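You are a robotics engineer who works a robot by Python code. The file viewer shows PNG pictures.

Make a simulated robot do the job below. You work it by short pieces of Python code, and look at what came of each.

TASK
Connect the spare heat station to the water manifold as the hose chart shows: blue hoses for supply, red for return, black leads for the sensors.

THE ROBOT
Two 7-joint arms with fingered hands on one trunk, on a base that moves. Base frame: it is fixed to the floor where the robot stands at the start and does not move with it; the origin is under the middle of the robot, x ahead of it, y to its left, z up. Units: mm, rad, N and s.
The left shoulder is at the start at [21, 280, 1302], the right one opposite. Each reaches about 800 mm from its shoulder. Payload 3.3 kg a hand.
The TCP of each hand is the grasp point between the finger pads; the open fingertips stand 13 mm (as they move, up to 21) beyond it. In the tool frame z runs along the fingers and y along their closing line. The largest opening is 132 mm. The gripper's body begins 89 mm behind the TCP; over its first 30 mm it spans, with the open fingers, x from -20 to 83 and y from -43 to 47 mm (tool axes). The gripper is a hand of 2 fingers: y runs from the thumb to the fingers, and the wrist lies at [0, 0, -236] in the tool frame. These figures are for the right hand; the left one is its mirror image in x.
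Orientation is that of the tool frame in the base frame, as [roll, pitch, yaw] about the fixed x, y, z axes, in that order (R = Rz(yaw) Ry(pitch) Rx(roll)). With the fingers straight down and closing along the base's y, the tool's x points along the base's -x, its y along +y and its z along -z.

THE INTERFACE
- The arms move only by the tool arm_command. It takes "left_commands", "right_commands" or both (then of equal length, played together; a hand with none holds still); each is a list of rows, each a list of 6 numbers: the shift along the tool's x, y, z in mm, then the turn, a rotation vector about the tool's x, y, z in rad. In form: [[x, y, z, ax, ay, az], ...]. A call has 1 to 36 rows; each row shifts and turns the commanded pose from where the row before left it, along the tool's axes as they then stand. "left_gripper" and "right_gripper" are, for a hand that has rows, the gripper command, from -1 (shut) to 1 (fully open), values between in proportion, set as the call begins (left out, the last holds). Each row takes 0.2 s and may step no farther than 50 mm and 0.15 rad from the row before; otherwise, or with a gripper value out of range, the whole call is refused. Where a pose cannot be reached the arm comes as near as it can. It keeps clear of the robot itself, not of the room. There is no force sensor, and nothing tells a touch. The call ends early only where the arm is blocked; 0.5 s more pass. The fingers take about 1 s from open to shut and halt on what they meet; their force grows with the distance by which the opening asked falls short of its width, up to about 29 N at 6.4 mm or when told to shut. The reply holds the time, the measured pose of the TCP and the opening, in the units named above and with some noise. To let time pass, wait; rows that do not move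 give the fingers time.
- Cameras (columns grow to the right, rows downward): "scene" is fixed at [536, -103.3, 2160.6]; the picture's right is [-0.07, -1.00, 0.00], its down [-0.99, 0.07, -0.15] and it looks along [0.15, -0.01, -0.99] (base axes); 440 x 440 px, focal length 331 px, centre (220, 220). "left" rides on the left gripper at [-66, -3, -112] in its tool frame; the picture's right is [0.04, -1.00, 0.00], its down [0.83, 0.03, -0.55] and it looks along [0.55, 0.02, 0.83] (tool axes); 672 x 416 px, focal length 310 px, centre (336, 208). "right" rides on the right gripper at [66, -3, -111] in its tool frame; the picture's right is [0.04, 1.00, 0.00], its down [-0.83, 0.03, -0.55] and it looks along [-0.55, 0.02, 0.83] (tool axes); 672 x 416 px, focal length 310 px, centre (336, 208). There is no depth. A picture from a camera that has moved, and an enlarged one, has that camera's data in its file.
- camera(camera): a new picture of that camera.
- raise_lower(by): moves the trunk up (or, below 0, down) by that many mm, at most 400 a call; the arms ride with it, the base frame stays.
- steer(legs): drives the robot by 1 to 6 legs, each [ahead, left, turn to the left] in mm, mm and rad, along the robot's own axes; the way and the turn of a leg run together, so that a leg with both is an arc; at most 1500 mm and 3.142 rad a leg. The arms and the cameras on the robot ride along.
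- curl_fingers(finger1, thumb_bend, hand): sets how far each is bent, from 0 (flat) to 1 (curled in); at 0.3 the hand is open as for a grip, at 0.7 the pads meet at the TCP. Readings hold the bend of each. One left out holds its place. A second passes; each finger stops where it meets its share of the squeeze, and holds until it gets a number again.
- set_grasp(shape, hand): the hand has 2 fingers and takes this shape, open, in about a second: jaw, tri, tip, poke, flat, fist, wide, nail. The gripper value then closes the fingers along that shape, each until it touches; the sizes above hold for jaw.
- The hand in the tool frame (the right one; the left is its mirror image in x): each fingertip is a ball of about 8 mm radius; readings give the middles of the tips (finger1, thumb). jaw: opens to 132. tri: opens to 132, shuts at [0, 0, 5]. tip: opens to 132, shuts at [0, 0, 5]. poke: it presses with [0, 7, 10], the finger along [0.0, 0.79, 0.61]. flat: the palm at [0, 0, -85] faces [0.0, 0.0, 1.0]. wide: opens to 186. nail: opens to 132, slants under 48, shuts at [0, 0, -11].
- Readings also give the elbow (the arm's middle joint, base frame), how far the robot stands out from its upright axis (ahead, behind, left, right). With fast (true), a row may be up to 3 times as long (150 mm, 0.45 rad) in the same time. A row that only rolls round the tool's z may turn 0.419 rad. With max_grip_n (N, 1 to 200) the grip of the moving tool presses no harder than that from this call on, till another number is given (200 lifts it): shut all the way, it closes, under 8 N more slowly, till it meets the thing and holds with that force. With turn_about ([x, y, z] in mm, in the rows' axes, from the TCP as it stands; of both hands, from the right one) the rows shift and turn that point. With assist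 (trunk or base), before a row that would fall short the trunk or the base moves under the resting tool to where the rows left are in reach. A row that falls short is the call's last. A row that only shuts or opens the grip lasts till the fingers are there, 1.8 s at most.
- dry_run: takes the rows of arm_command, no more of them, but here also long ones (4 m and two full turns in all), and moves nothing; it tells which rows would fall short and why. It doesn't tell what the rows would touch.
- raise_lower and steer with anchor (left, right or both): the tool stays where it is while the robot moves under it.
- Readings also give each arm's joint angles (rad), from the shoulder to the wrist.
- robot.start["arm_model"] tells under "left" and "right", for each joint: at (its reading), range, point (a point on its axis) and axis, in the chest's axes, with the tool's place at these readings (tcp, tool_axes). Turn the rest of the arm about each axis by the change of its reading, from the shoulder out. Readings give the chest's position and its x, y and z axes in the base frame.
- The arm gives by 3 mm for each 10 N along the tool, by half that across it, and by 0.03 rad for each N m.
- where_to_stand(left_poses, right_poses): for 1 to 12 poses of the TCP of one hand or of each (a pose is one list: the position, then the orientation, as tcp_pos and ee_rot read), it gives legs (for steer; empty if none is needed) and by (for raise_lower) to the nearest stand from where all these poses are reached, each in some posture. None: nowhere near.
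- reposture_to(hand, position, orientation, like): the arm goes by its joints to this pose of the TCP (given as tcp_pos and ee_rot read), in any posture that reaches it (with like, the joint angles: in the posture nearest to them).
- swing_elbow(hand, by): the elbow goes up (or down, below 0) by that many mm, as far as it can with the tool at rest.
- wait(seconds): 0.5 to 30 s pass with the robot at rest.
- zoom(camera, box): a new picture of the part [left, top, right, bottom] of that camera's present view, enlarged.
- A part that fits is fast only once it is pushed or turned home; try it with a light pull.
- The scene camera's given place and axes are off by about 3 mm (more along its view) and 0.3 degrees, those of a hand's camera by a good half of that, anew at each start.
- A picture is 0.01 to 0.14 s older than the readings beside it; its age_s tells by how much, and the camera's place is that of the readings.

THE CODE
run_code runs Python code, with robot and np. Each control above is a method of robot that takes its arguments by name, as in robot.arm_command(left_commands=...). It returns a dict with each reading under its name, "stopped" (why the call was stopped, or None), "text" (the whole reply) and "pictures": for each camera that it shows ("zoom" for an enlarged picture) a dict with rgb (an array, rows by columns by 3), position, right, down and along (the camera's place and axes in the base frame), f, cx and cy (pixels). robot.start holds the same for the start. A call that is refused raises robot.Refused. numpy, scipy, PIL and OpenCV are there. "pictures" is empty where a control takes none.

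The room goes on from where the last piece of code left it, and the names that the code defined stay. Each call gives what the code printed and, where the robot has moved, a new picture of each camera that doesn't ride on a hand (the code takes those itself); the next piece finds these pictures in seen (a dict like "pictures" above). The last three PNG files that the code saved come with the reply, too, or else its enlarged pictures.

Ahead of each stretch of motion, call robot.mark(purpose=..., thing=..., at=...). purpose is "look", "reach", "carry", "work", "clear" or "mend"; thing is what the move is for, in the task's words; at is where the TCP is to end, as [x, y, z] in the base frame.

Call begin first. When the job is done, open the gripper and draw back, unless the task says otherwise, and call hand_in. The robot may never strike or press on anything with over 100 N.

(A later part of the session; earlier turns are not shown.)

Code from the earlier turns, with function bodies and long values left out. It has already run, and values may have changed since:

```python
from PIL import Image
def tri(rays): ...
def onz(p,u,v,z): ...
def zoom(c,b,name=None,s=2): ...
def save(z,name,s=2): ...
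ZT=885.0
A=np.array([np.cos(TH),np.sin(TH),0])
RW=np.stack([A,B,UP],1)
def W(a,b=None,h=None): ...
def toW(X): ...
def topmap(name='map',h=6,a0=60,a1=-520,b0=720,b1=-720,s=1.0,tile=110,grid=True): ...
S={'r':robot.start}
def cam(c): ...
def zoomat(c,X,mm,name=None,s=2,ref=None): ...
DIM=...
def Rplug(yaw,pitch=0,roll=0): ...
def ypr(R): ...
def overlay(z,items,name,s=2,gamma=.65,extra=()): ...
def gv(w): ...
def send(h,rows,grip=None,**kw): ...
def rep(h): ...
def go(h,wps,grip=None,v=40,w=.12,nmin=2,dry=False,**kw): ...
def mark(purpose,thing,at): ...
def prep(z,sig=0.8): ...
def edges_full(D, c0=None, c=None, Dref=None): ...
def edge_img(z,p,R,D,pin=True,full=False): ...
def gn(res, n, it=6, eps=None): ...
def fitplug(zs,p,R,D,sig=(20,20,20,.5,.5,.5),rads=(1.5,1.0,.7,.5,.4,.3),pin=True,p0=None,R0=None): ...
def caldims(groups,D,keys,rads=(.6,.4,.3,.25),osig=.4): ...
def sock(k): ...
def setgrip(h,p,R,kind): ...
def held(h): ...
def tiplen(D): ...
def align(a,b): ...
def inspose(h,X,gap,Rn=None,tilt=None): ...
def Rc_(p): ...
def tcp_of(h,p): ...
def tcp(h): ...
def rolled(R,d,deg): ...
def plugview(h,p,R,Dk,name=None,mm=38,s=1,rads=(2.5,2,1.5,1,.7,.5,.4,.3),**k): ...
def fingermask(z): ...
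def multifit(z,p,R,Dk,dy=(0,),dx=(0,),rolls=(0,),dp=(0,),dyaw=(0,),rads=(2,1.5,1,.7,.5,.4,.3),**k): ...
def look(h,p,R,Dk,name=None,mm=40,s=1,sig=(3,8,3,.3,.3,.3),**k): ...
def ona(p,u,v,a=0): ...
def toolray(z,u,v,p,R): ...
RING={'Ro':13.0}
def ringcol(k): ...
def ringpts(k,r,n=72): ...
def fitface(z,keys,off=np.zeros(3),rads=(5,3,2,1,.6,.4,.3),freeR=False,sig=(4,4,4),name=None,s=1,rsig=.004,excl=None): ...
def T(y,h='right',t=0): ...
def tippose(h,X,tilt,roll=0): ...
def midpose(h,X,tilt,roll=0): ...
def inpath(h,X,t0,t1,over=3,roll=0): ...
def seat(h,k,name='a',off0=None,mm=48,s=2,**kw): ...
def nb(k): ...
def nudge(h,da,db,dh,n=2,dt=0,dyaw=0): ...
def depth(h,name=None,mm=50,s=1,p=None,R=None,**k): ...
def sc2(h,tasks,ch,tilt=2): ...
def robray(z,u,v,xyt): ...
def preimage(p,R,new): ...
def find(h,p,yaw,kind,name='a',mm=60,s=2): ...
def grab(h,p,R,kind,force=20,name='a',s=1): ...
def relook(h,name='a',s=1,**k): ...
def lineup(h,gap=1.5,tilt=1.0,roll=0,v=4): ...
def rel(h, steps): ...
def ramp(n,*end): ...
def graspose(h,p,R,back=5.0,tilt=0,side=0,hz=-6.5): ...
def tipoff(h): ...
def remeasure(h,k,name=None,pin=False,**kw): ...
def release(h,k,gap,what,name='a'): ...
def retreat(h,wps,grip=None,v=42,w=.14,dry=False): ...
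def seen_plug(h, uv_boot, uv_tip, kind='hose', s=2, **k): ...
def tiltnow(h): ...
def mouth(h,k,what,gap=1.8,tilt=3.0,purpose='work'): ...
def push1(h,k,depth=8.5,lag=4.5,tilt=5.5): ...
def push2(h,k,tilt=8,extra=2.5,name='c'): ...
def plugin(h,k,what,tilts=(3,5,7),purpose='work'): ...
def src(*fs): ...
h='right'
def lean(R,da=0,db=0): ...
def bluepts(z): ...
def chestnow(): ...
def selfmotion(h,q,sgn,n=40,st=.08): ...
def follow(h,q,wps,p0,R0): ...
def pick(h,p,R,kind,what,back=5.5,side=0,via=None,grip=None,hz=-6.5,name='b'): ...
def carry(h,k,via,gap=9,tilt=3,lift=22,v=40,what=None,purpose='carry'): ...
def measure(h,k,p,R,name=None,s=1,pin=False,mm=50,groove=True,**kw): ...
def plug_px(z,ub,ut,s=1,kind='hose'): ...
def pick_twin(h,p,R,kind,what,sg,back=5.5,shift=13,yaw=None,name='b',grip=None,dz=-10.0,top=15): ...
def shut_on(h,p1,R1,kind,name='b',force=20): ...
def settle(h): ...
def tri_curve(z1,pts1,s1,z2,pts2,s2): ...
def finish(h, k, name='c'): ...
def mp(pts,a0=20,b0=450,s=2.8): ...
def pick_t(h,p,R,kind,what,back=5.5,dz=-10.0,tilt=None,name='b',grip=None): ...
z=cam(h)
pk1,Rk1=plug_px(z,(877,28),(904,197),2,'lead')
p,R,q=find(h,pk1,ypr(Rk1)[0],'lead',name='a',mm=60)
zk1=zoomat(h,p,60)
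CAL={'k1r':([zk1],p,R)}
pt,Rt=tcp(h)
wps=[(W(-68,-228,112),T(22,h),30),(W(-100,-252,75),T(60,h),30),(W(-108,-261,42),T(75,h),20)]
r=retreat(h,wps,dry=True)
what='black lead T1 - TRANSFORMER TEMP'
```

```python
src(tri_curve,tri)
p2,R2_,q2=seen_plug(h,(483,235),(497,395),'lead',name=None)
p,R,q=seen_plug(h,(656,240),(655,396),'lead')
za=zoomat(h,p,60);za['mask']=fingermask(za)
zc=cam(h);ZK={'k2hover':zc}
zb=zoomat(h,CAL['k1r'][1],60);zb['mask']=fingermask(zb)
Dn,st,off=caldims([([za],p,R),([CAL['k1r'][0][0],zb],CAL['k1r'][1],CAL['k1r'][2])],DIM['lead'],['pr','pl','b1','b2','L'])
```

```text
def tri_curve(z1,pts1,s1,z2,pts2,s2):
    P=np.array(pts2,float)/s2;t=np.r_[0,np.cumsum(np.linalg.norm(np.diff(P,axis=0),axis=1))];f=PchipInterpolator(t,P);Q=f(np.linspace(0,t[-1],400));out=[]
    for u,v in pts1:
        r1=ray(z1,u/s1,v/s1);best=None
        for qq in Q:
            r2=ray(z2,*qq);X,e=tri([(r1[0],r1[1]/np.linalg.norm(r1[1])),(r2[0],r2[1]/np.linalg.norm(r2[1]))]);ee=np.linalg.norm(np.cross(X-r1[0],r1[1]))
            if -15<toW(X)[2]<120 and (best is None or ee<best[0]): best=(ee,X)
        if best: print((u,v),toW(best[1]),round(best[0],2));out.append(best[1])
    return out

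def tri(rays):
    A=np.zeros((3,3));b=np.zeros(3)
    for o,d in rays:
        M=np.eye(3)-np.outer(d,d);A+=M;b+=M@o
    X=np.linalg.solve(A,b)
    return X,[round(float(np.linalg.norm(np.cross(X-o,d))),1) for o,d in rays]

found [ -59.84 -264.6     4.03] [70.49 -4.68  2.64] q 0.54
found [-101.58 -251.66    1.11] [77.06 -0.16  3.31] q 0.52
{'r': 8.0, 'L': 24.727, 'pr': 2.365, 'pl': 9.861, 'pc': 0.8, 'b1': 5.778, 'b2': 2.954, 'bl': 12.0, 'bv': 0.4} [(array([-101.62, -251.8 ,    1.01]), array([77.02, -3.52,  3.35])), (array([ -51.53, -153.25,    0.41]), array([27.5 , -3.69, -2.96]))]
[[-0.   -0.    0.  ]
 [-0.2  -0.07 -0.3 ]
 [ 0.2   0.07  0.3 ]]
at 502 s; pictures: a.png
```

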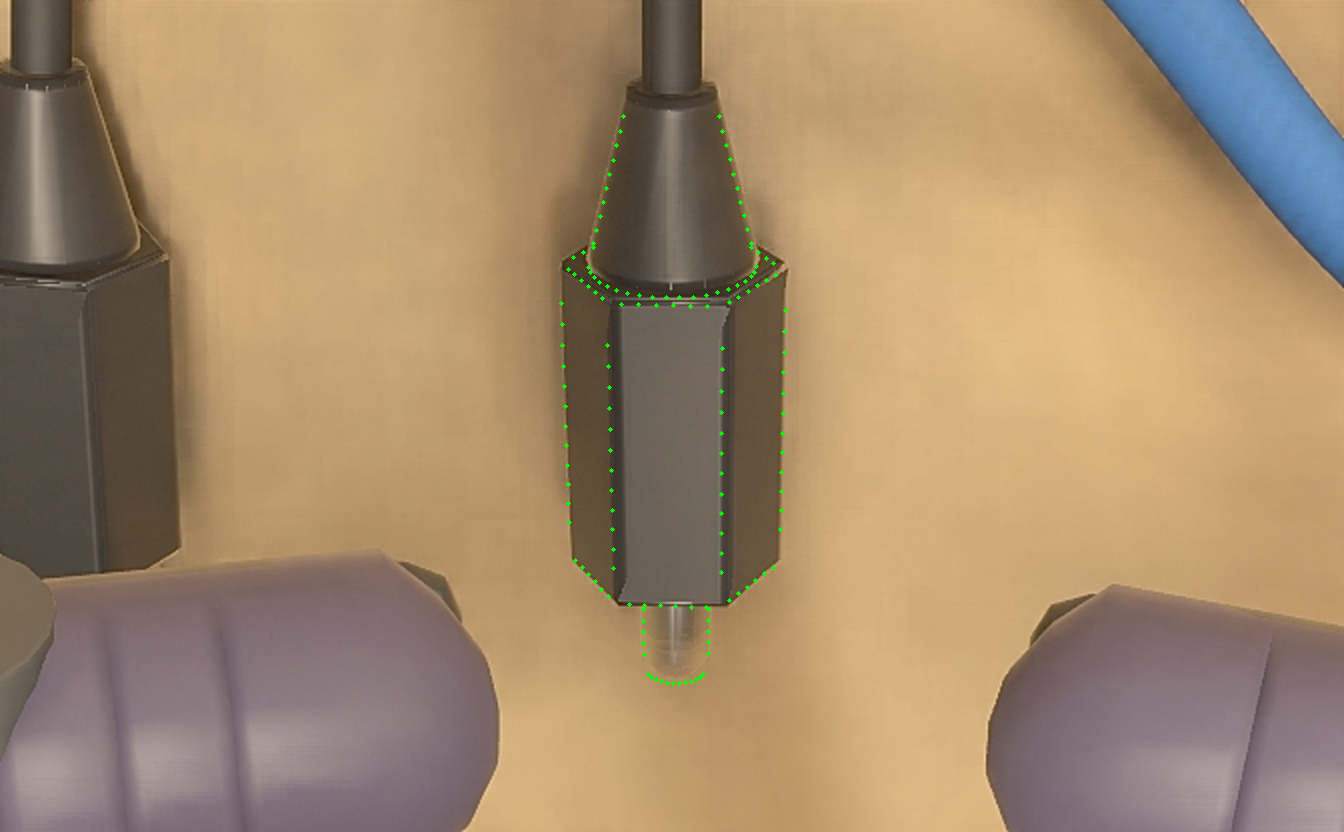

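```python
DIM['lead'].update(r=7.924,L=24.096,b1=5.98,pr=2.4,pl=9.7,bl=11.5,b2=3.0)
Dn,st,off=caldims([([za],p,R),([CAL['k1r'][0][0],zb],CAL['k1r'][1],CAL['k1r'][2])],DIM['lead'],['pr','pl','b2'])
overlay(za,[(st[0][0],st[0][1],Dn)],'a')
# D (R4 side) and blue 4 against the scene camera
zs=zoom('scene',[230,140,340,250],'b',2)
print('blue4');tri_curve(zc,[(660,110),(760,185),(850,290),(950,345),(1040,385)],2,zc,[(0,0),(1,1)],2) if 0 else None
```

```text
{'r': 7.924, 'L': 24.096, 'pr': 2.355, 'pl': 9.472, 'pc': 0.8, 'b1': 5.98, 'b2': 2.978, 'bl': 11.5, 'bv': 0.4} [(array([-101.64, -251.85,    1.61]), array([77.08, -1.68,  3.23])), (array([ -51.75, -153.81,    1.65]), array([26.92, -1.38, -2.84]))]
[[-0.   -0.    0.  ]
 [-0.04  0.11 -0.05]
 [ 0.04 -0.11  0.05]]
blue4
at 502 s; pictures: a.png, b.png
```

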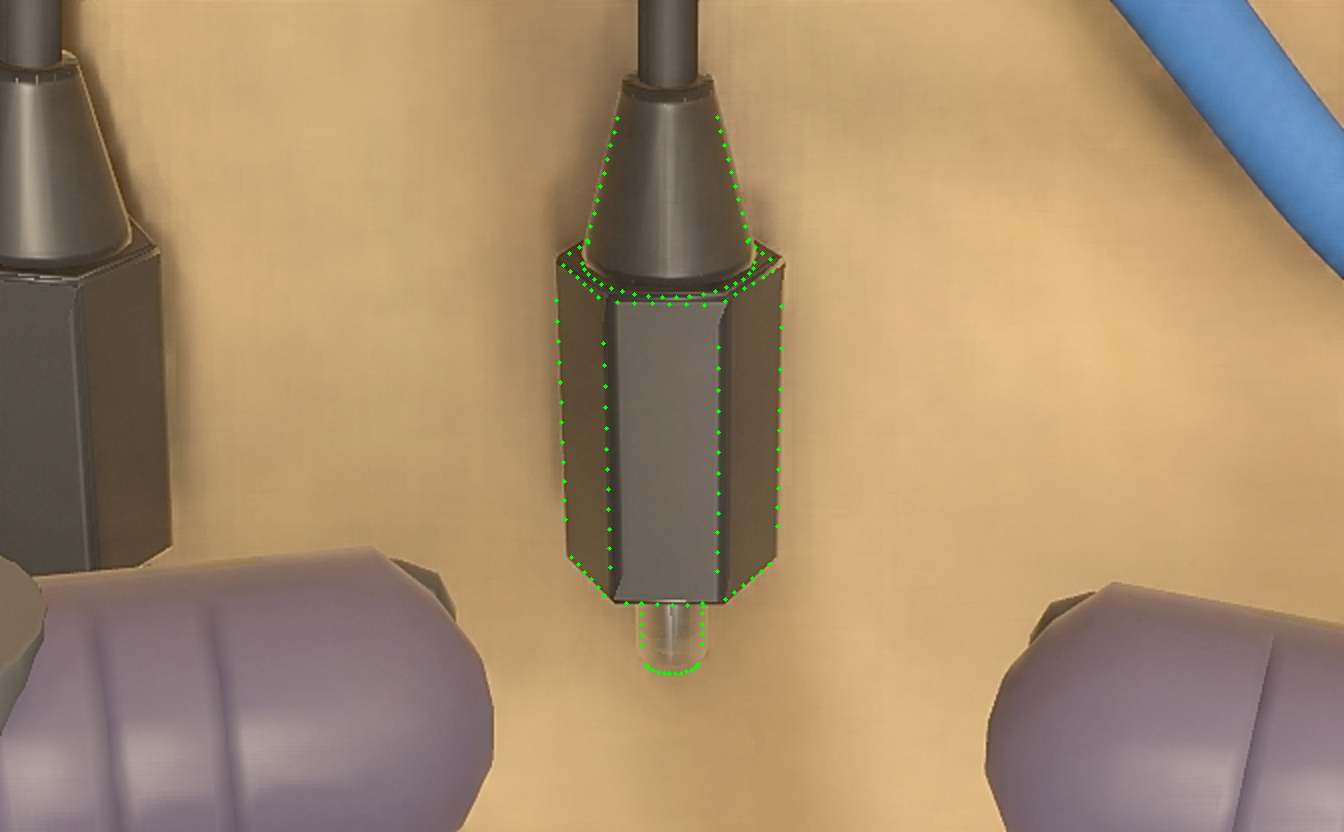

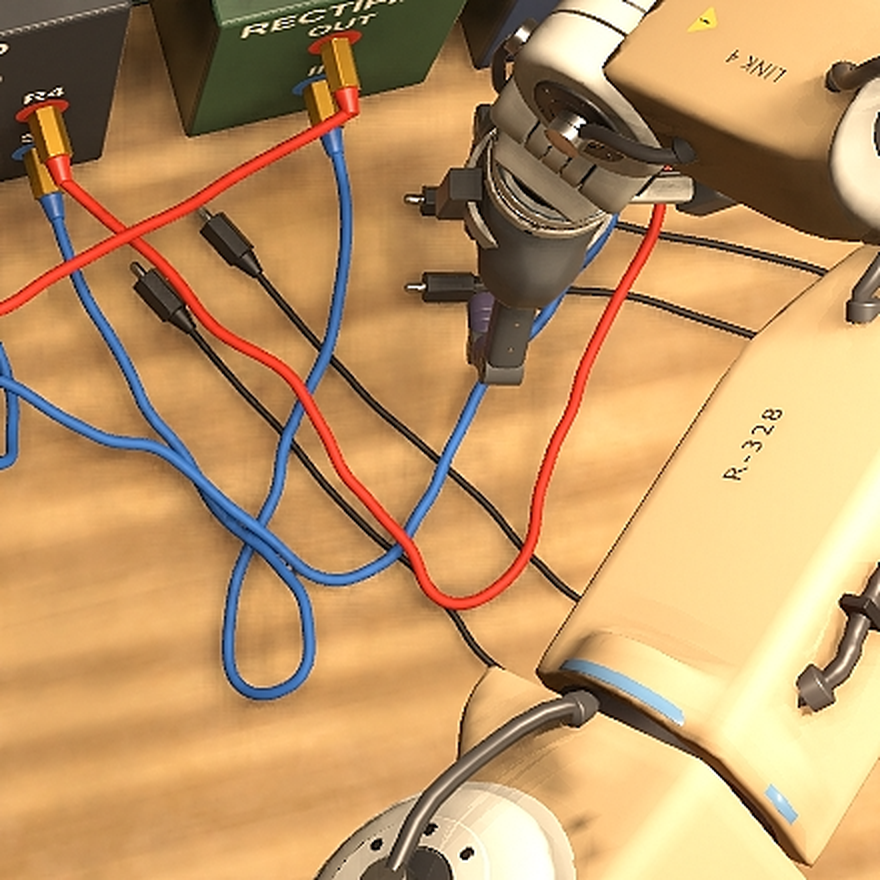

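```python
DIM['lead'].update(pr=2.48,pl=9.7,b2=3.0)
print('blue4');b4=tri_curve(zc,[(760,185),(850,290),(950,345),(1040,385)],2,zs,[(612,220),(570,285),(535,335),(478,390),(445,460),(405,545),(360,577)],2)
print('D');dD=tri_curve(zc,[(1240,350),(1160,415),(1075,475),(950,570),(850,625),(800,690),(760,750),(680,820)],2,zs,[(65,185),(130,240),(180,290),(220,340),(280,367),(310,410),(340,470),(405,540),(430,590),(460,605)],2)
print('blue3 rec');b3=tri_curve(zc,[(450,567),(550,547),(680,540),(800,548),(930,567)],2,zs,[(335,150),(345,220),(340,300),(325,360),(290,430),(270,510),(250,545)],2)
print('blue3 S4');b3s=tri_curve(zc,[(600,805),(700,765),(800,712),(900,640),(970,610)],2,zs,[(57,222),(75,280),(110,340),(145,410),(190,475),(220,515)],2)
pK1r=CAL['k1r'][1];pK1l,RK1l=plug_px(zc,(710,632),(622,678),2,'lead')
```

```text
blue4
(760, 185) [-129.61 -298.98   63.14] 0.03
(850, 290) [-136.93 -289.45   83.14] 0.02
(950, 345) [-171.52 -242.92   23.57] 0.01
(1040, 385) [-194.87 -224.78   20.82] 0.03
D
(1240, 350) [-256.43 -211.8     3.46] 0.18
(1160, 415) [-233.14 -200.9    11.8 ] 0.04
(1075, 475) [-208.96 -189.56   18.04] 0.18
(950, 570) [-171.33 -170.91   29.09] 0.07
(850, 625) [-140.08 -161.87   36.32] 0.09
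(800, 690) [-122.17 -142.21   42.47] 0.1
(760, 750) [-106.46 -125.71   50.51] 0.11
(680, 820) [ -77.36 -109.98   61.24] 0.05
blue3 rec
(450, 567) [ -35.77 -211.64   37.57] 0.1
(550, 547) [ -62.75 -209.41   33.74] 0.05
(680, 540) [ -96.89 -199.48   28.81] 0.01
(800, 548) [-129.93 -183.41   23.49] 0.07
(930, 567) [-171.83 -152.01   11.04] 0.02
blue3 S4
(600, 805) [-37.   -71.68  36.01] 0.02
(700, 765) [-78.76 -77.36  27.95] 0.09
(800, 712) [-120.72  -89.22   18.47] 0.06
(900, 640) [-163.12 -105.66    4.54] 0.04
(970, 610) [-189.14 -116.3     3.36] 0.05
[ -71.78 -113.82    3.5 ] 27.5 len 45.6
at 502 s; pictures: none, as the robot has not moved
```

```python
p,R=st[0];R=Rplug(ypr(R)[0]);p=p.copy();p[2]=ZT+2.2
o=pick_twin(h,p,R,'lead',what,+1,shift=14,grip=24)
save(cam(h),'a',2)
```

```text
rows 8 err [ 0.75 -1.82 -0.38] [-0.12 -0.26 -0.21]
right tcpW [-116.25 -255.8    -8.18] w 24.6 q [ 0.57  1.48 -1.63  1.41 -0.51  0.05 -0.7 ] t 504.0
plug [-110.91 -248.34    1.7 ] [75.47 -1.64  3.53] q 0.49 in tool [-8.47 -3.55 -9.87]
plug [-111.92 -247.51    3.55] [74.89 -2.19 12.16] q 0.51 in tool [ -8.51  -2.08 -12.24]
right tcpW [-115.83 -255.32   -8.72] w 11.0 q [ 0.58  1.47 -1.63  1.4  -0.52  0.06 -0.7 ] t 505.3
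at 505 s; pictures: scene, b.png, a.png
```

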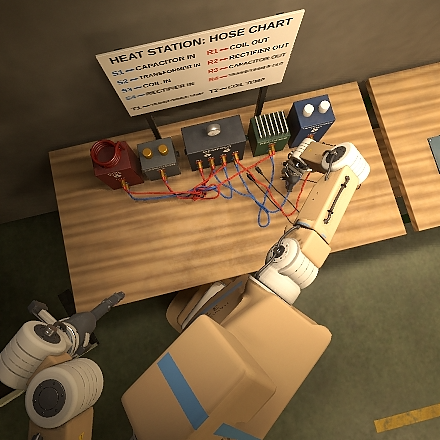

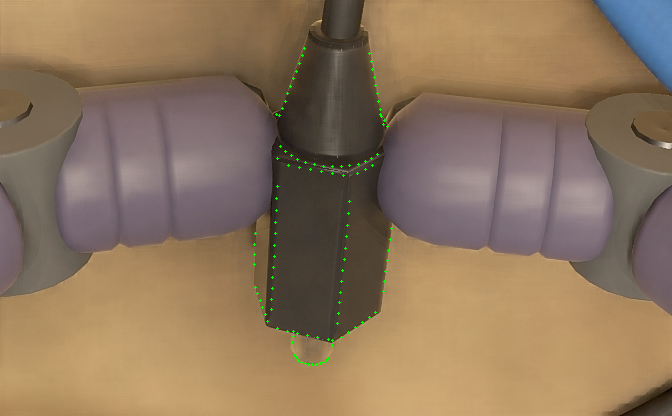

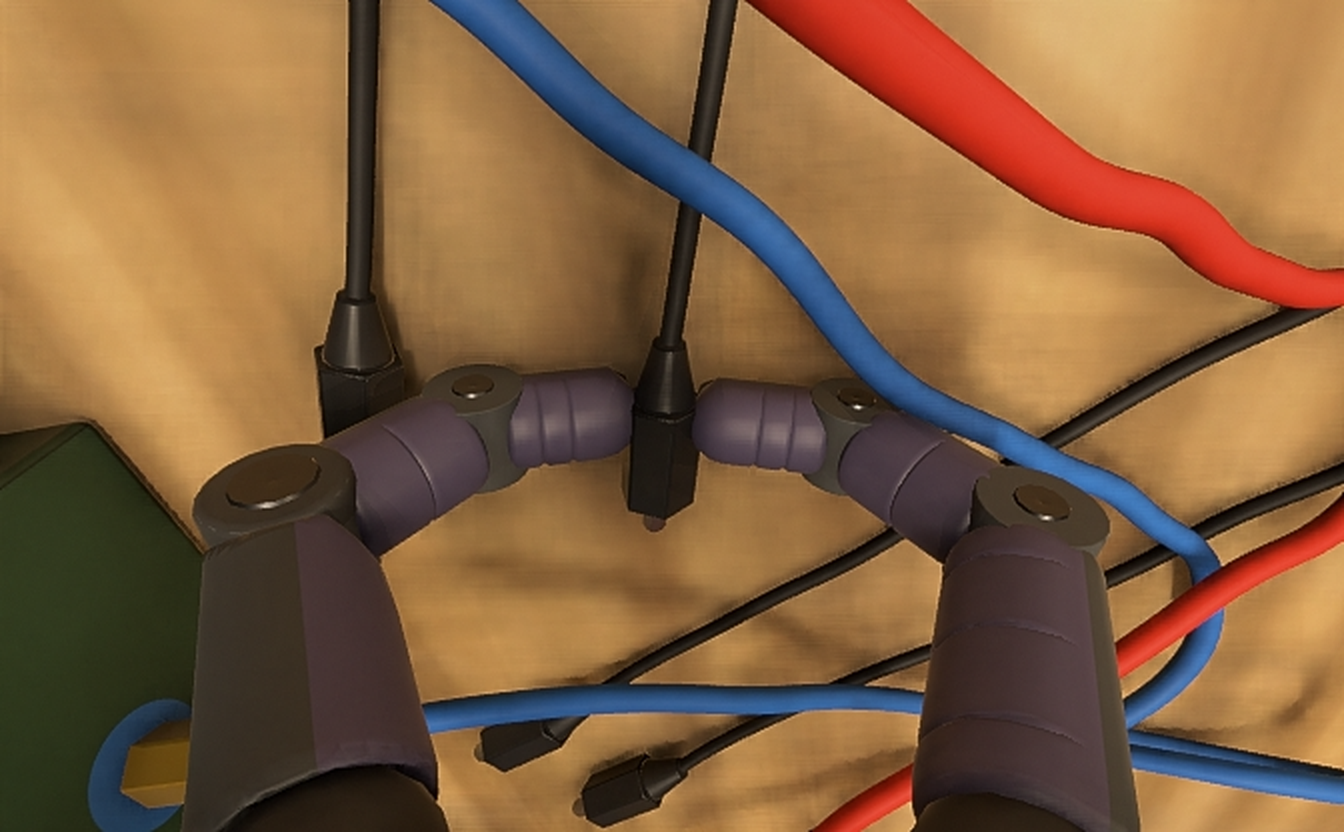

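```python
o=carry(h,'trT',[(W(-116,-270,80),T(55,h),26),(W(-100,-322,142),T(15,h,1),30)],tilt=1.5,what=what)
save(cam(h),'b',2);_=topmap('m',0,60,-400,180,-560,1.6)
```

```text
16 every row is in reach
right fingertips at the last pose, as now bent (base frame): [[968.0, -468.0, 1033.0], [973.0, -492.0, 1032.0]]
rows 16 err [ 0.44 -0.15 -0.34] [-0.23  0.02  0.03]
right tcpW [ -33.82 -357.77  134.63] w 9.2 q [ 0.84  1.59 -1.38  0.9  -1.11  0.33  0.07] t 509.1
plug [ -26.17 -359.73  147.58] [-1.36  2.85 21.69] q 0.57 in tool [ -7.99  -2.02 -12.74]
fingers [[0.0, 10.9, -12.4], [-0.2, -15.3, -11.4]]
face trT off [ 2.83  0.6  -3.53] rot [ 0.   -0.01 -0.06] Ro 12.6 n 66 inl 0.95
plug [ -26.56 -359.73  148.18] [-1.31  0.78 21.89] q 0.47 in tool [ -7.61  -2.02 -13.35]
>> tip-hole [-6.86 -0.32  1.  ] ypr [-1.31  0.78 21.89] hexfront [-16.55  -0.1    0.87] gap(on axis) 15.76 x in tool -8.38
at 509 s; pictures: scene, a.png, b.png, m.png
```

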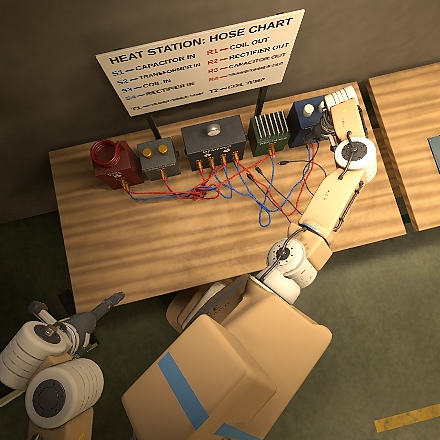

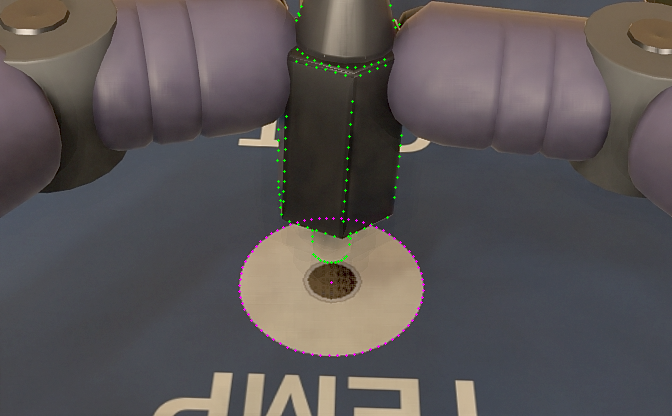

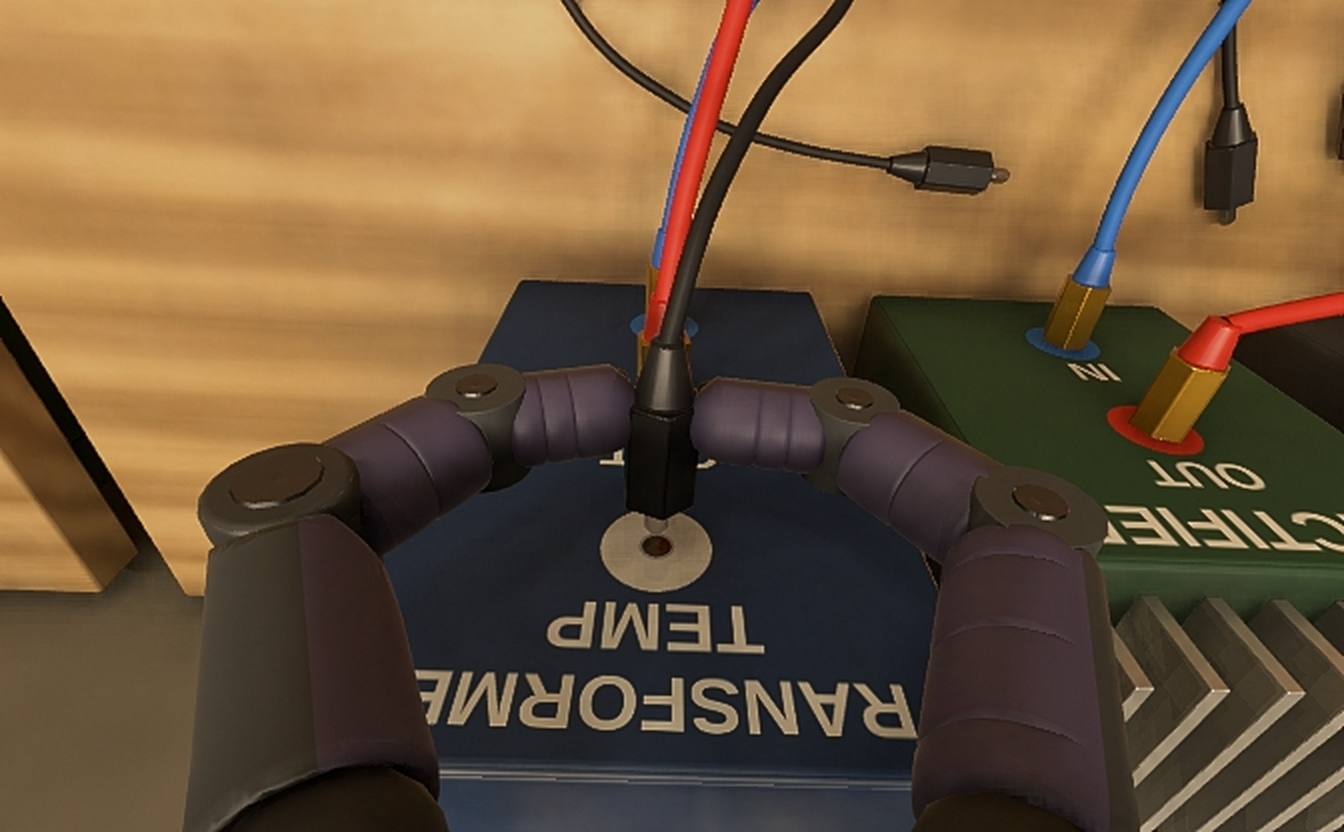

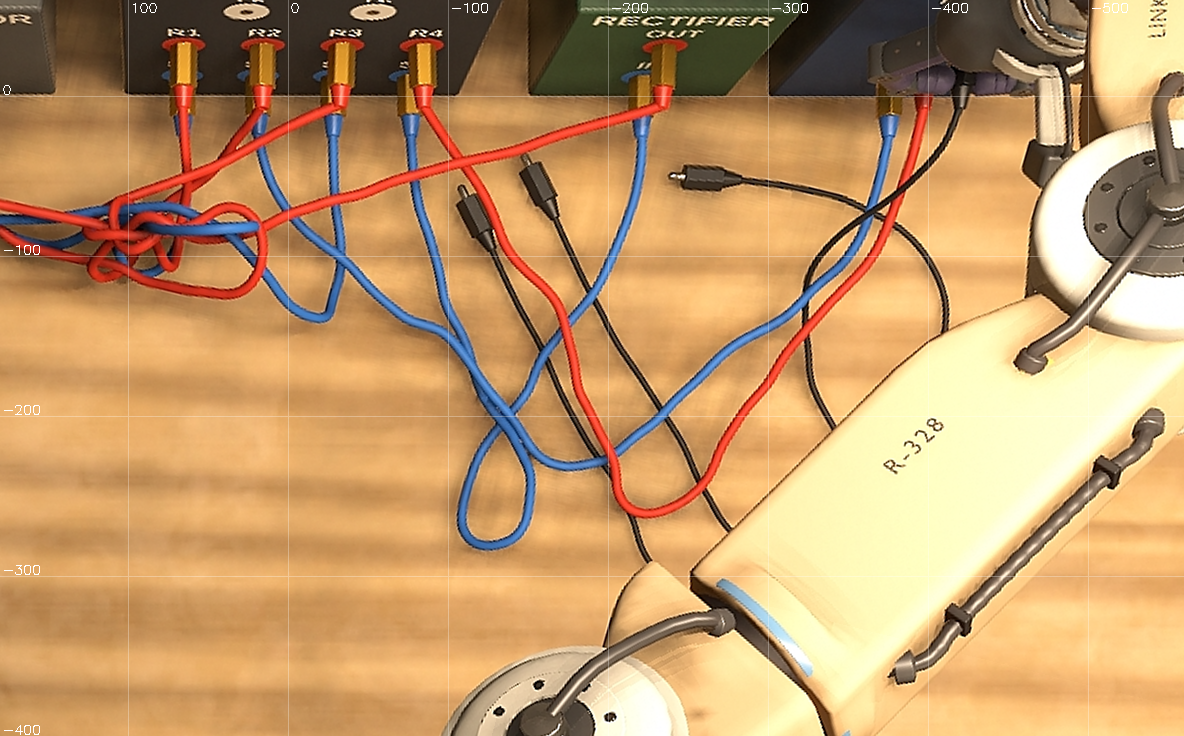

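```python
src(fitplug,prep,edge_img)
z=zoomat(h,S['plug'][0]+A*8,45);z['mask']=fingermask(z)
p,R=S['plug']
p,R,q=multifit(z,p,R,DIM['lead'],dy=(-.7,0,.7),dx=(-1,1),rolls=(0,-6,6),dp=(-3,0,3),sig=(3,8,3,.3,.3,.3),pin=False);pt,Rt=tcp(h)
print(toW(p),ypr(R),q,Rt.T@(p-pt));overlay(z,[(p,R,DIM['lead'])],'a',gamma=.45)
im=(255*(z['rgb']/255.)**.45).astype(np.uint8);Image.fromarray(im).resize((1344,832),Image.LANCZOS).save('b.png')
```

```text
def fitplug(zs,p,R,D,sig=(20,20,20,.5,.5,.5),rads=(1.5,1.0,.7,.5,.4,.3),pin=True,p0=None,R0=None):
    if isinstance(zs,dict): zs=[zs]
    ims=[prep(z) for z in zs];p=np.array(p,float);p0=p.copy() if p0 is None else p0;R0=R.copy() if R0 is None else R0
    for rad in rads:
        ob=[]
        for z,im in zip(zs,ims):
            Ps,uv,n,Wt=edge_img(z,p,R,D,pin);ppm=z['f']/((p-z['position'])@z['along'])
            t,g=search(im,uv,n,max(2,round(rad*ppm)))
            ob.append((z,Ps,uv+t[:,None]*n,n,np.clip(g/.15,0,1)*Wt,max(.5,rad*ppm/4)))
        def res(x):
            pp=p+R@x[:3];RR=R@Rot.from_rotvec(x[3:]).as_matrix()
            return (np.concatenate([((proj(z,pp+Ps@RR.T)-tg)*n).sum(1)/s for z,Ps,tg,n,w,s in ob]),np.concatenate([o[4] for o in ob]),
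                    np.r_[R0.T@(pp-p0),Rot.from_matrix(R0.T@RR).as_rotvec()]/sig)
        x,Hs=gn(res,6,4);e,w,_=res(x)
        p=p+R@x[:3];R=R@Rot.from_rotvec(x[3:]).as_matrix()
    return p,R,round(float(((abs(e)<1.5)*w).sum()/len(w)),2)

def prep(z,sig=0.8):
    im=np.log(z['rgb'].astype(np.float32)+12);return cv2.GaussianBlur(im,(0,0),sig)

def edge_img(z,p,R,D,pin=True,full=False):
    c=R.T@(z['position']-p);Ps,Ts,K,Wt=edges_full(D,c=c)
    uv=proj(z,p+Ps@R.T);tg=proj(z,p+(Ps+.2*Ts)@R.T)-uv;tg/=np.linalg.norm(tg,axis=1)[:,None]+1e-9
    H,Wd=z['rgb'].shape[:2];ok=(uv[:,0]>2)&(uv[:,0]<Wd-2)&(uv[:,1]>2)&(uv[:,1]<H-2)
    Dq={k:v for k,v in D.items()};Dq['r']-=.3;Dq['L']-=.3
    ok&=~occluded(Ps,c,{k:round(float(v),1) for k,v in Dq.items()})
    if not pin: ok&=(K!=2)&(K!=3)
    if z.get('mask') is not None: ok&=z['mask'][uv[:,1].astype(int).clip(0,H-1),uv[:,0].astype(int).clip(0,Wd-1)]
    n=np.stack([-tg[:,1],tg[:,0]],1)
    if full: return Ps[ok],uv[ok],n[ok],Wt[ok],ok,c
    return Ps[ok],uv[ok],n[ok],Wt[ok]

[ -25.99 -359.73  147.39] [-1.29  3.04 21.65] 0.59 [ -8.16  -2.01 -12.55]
at 509 s; pictures: a.png, b.png
```

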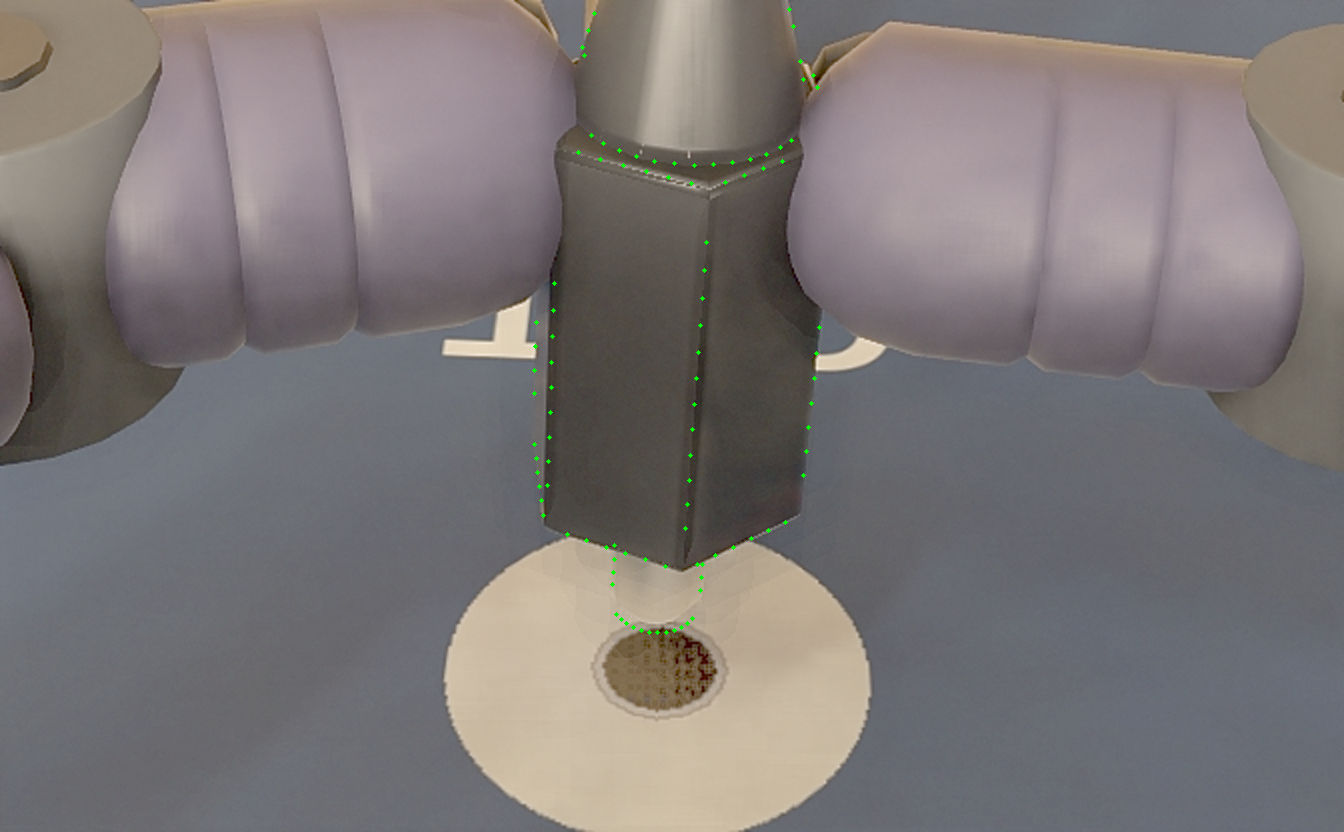

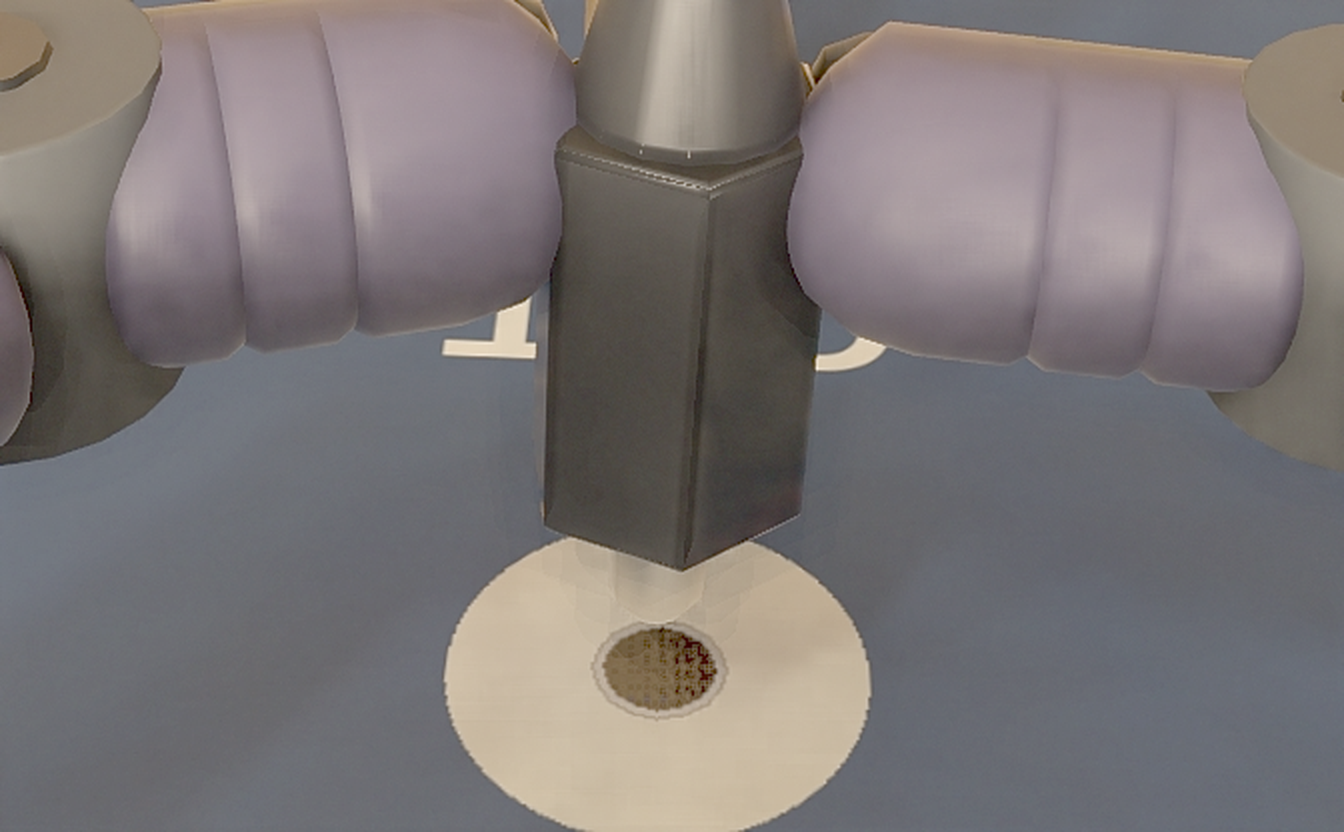

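```python
DIM['lead'].update(pl=9.5,pc=1.2)
remeasure(h,'trT',None,pin=True)
t=mouth(h,'trT',what,tilt=.5);print(t)
z=zoomat(h,S['X']-A*8,45);im=(255*(z['rgb']/255.)**.6).astype(np.uint8);Image.fromarray(im).resize((1344,832),Image.LANCZOS).save('b.png')
```

```text
face trT off [ 2.84  0.6  -3.54] rot [ 0.   -0.01 -0.06] Ro 12.6 n 66 inl 0.95
plug [ -26.55 -359.74  148.16] [-1.34  0.81 21.79] q 0.5 in tool [ -7.62  -2.03 -13.33]
>> tip-hole [-7.07 -0.34  1.02] ypr [-1.34  0.81 21.79] hexfront [-16.56  -0.11   0.88] gap(on axis) 15.75 x in tool -8.37
face trT off [ 3.16  1.1  -3.09] rot [ 0.   -0.01 -0.03] Ro 12.6 n 61 inl 0.95
plug [ -22.01 -359.18  148.1 ] [ 0.17  0.05 21.95] q 0.46 in tool [ -7.79  -2.06 -13.21]
>> tip-hole [-2.95  0.3   0.33] ypr [ 0.17  0.05 21.95] hexfront [-12.45   0.27   0.32] gap(on axis) 12.17 x in tool -8.45
tilt 0.5
[-2.95  0.3   0.33]
at 510 s; pictures: scene, a.png, b.png
```

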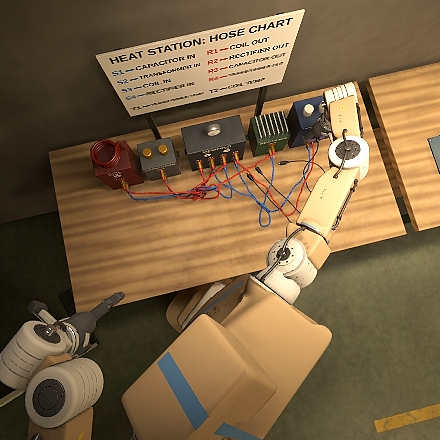

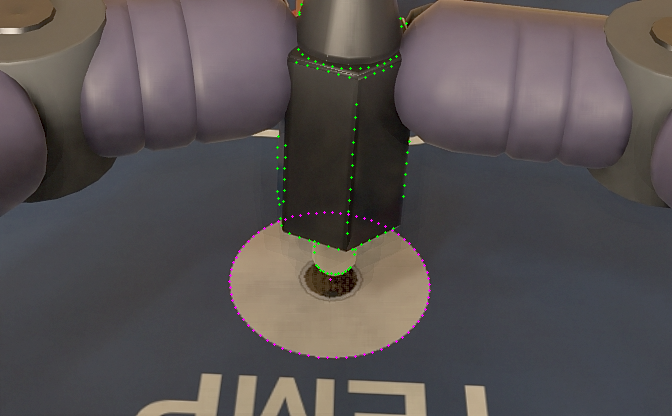

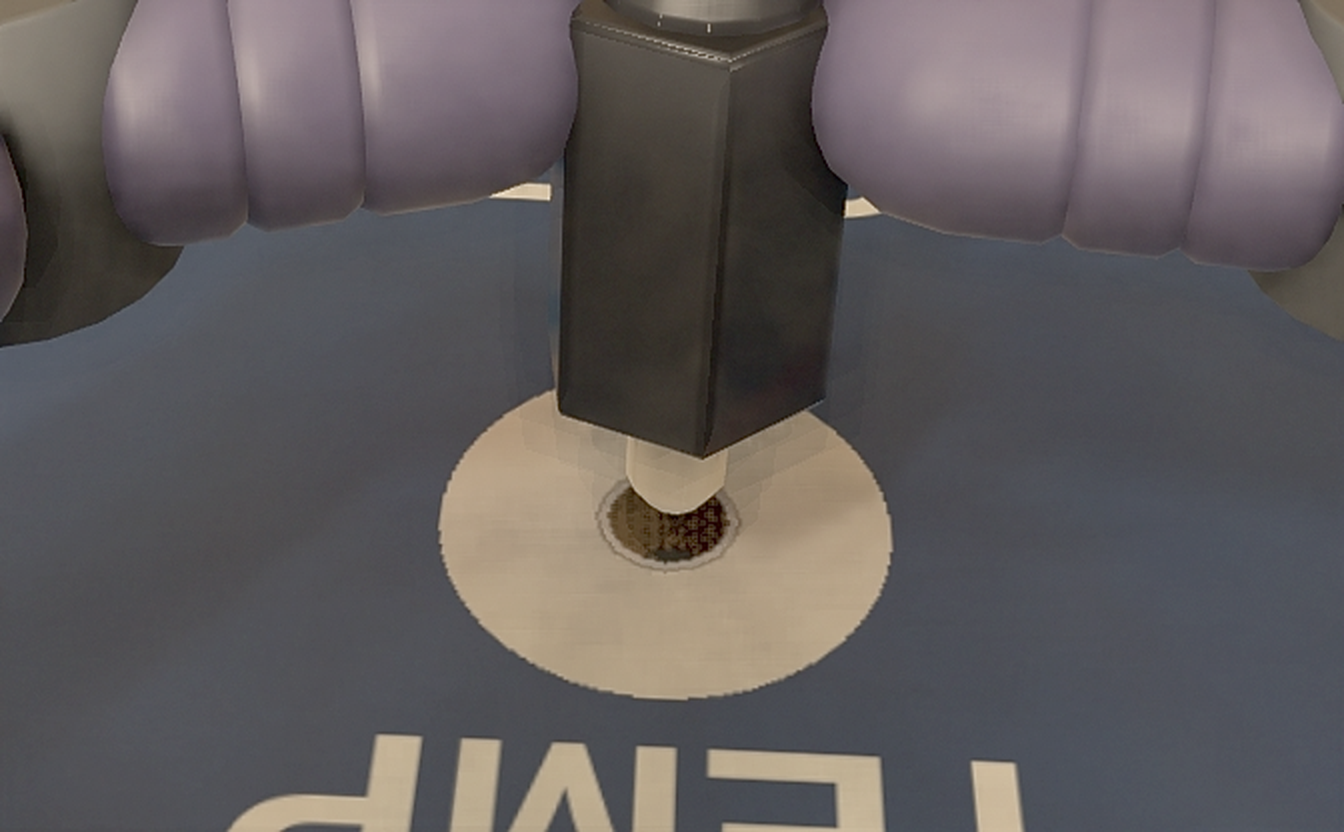

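```python
push1(h,'trT',depth=5.5,lag=4.0,tilt=1.5)
print(S['gap'],S['q'])
if S['gap']<6.5 and S['q']>.3: push2(h,'trT',tilt=2.2)
```

```text
face trT off [ 3.65  0.66 -4.61] rot [-0.11  0.04 -0.05] Ro 12.6 n 82 inl 0.94
plug [ -12.99 -360.25  145.95] [ 1.22 -0.87 23.26] q 0.64 in tool [ -7.23  -1.39 -12.34]
>> tip-hole [ 5.21  0.06 -0.17] ypr [ 1.22 -0.87 23.26] hexfront [-4.29 -0.15 -0.02] gap(on axis) 4.3 x in tool -7.52
lag 4.3 tilt 1.0
4.304548829919009 0.64
face trT off [ 3.18  0.3  -3.78] rot [ 0.06  0.03 -0.08] Ro 12.6 n 100 inl 0.98
plug [  -8.67 -360.06  145.91] [ 0.04  2.7  24.23] q 0.62 in tool [ -7.31  -1.47 -11.26]
>> tip-hole [9.64 0.15 0.76] ypr [ 0.04  2.7  24.23] hexfront [0.15 0.14 0.31] gap(on axis) -0.44 x in tool -7.28
lag 6.7 tilt 2.1
right tcpW [ -15.58 -358.7   134.39] w 7.5 q [ 0.97  1.42 -1.37  0.53 -1.25  0.3  -0.2 ] t 513.0
at 513 s; pictures: scene, b.png, c.png
```

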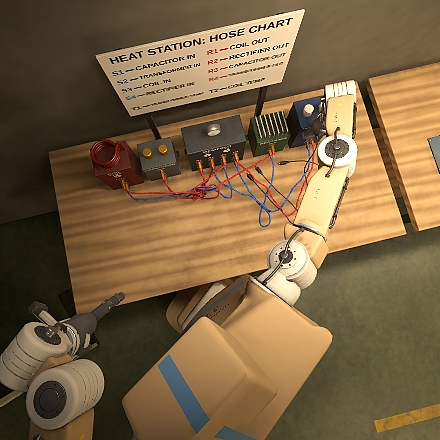

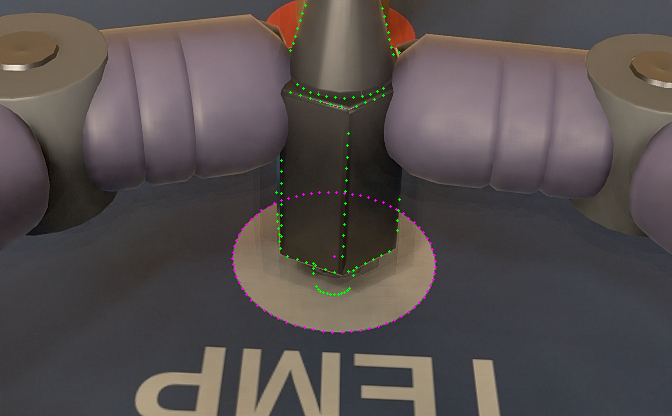

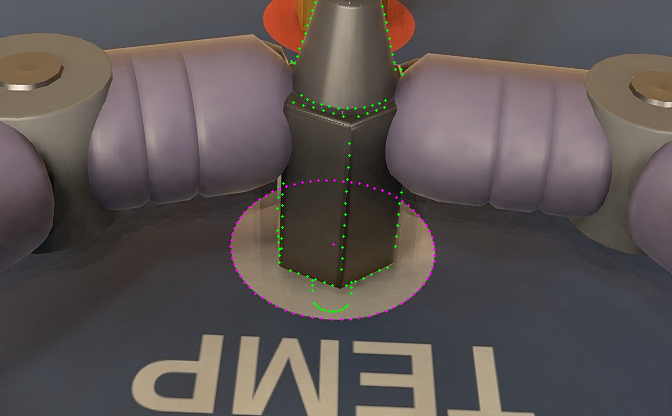

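```python
lag=S['lag']
remeasure(h,'trT','b',dx=(0,1,2),dp=(0,-3),rolls=(0,-5));print(S['gap'])
if S['gap']<.6:
    S['lag']=lag;release(h,'trT',24,what)
    z=zoomat(h,S['X']-A*8,45);im=(255*(z['rgb']/255.)**.6).astype(np.uint8);Image.fromarray(im).resize((1344,832),Image.LANCZOS).save('c.png')
```

```text
face trT off [ 3.19  0.31 -3.79] rot [ 0.06  0.03 -0.08] Ro 12.6 n 99 inl 0.93
plug [  -9.71 -360.15  147.48] [ 0.18 -2.66 24.1 ] q 0.51 in tool [ -6.33  -1.55 -12.86]
>> tip-hole [ 9.38  0.14 -0.69] ypr [ 0.18 -2.66 24.1 ] hexfront [-0.11  0.11 -0.25] gap(on axis) 0.33 x in tool -7.05
0.3328253445018059
face trT off [ 3.99  0.95 -3.51] rot [ 0.05  0.02 -0.02] Ro 12.6 n 99 inl 0.98
plug [  -9.06 -359.52  147.23] [ 0.16 -1.07 25.25] q 0.52 in tool [ -6.76  -1.97 -13.01]
>> tip-hole [8.49 0.09 0.33] ypr [ 0.16 -1.07 25.25] hexfront [-1.    0.07  0.51] gap(on axis) 0.53 x in tool -6.76
right tcpW [ -15.29 -357.65  133.94] w 23.5 q [ 0.87  1.49 -1.31  0.68 -1.19  0.31 -0.1 ] t 515.1
at 515 s; pictures: scene, b.png, a.png, c.png
```

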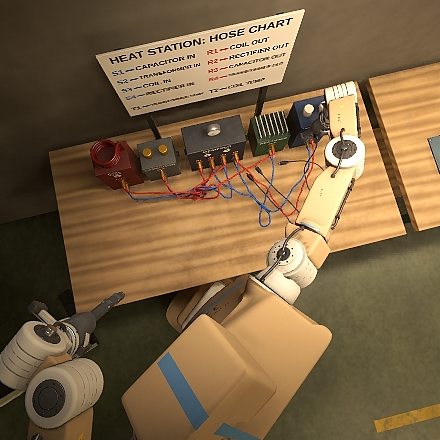

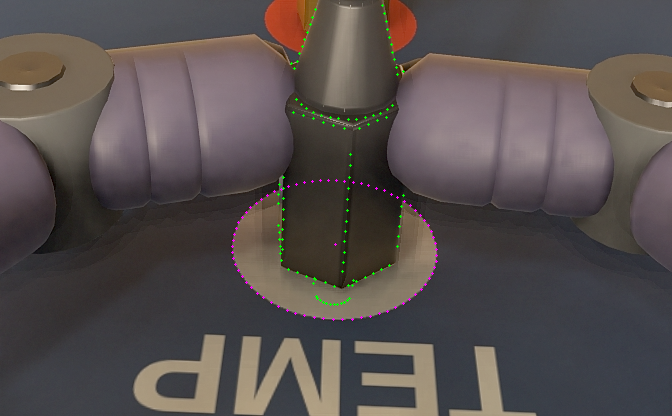

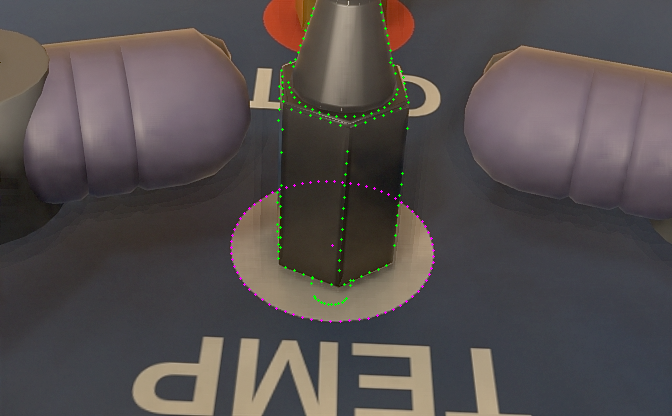

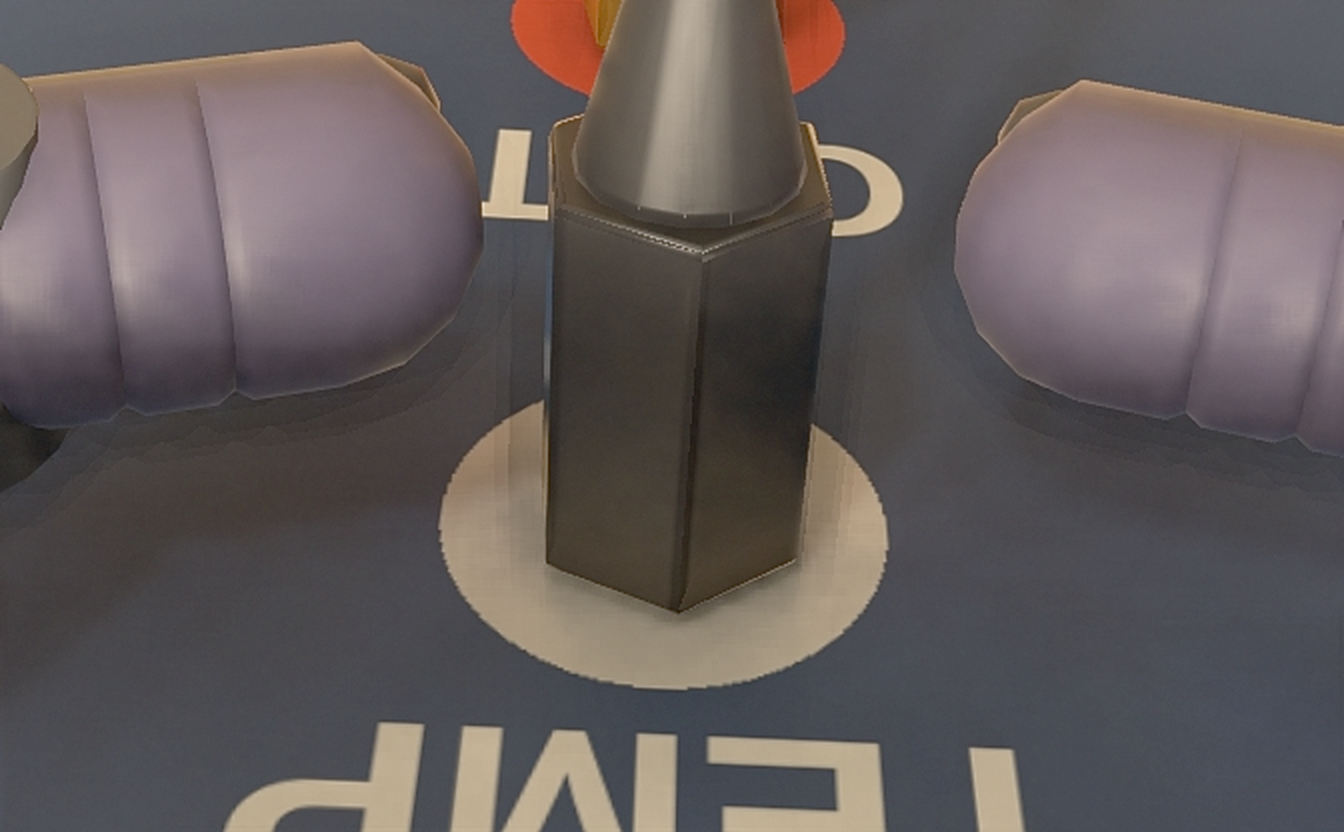

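```python
sc=robot.start['pictures']['scene']
print([toW(onz(sc,u,v,ZT-4)).round() for u,v in((360,80),(400,233),(370,80),(411,231))])
w1=[(W(-110,-345,160),T(5,h),35),(W(-235,-300,100),T(18,h)),(W(-292,-283,40),T(25,h),25)]
r=retreat(h,w1,dry=True)
for end in [(-490,-572,100),(-470,-585,70),(-440,-610,50)]:
    w2=w1+[(W(-292,-283,-9),T(25,h)),(W(-390,-350,25),T(35,h)),(W(*end),lean(T(55,h),0,-12)),(W(-395,-620,0),lean(T(65,h),0,-22))]
    r=retreat(h,w2,v=49,dry=True)
    if len(w2): pass
```

```text
[array([ 219., -668.,   -4.]), array([-431., -627.,   -4.]), array([ 209., -708.,   -4.]), array([-434., -671.,   -4.])]
13 every row is in reach
right fingertips at the last pose, as now bent (base frame): [[692.0, -432.0, 933.0], [716.0, -466.0, 933.0]]
31 right hand would fall short: row 24, 25, 26, 27, 28, 29, 30, 31 (row 24: joint 1 at its end (1 is at the shoulder); short by 17.0 mm and 0.017 rad; no clear posture reaches the last pose from here; it does with the base -141.0 mm ahead and -141.0 to the left and the trunk moved by -150.0; with assist the robot looks for a place from which the rows are in reach)
right fingertips at the last pose, as now bent (base frame): [[643.0, -798.0, 896.0], [682.0, -808.0, 890.0]]
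30 right hand would fall short: row 25, 26, 27, 28, 29, 30 (row 25: joint 1 at its end (1 is at the shoulder); short by 16.0 mm and 0.035 rad; no clear posture reaches the last pose from here; it does with the base -141.0 mm ahead and -141.0 to the left and the trunk moved by -150.0; with assist the robot looks for a place from which the rows are in reach)
right fingertips at the last pose, as now bent (base frame): [[643.0, -798.0, 896.0], [682.0, -807.0, 890.0]]
30 right hand would fall short: row 25, 26, 27, 28, 29, 30 (row 25: the arm is stretched; short by 31.0 mm and 0.052 rad; no clear posture reaches the last pose from here; it does with the base -141.0 mm ahead and -141.0 to the left and the trunk moved by -150.0; with assist the robot looks for a place from which the rows are in reach)
right fingertips at the last pose, as now bent (base frame): [[642.0, -798.0, 896.0], [682.0, -807.0, 890.0]]
at 515 s; pictures: scene
```

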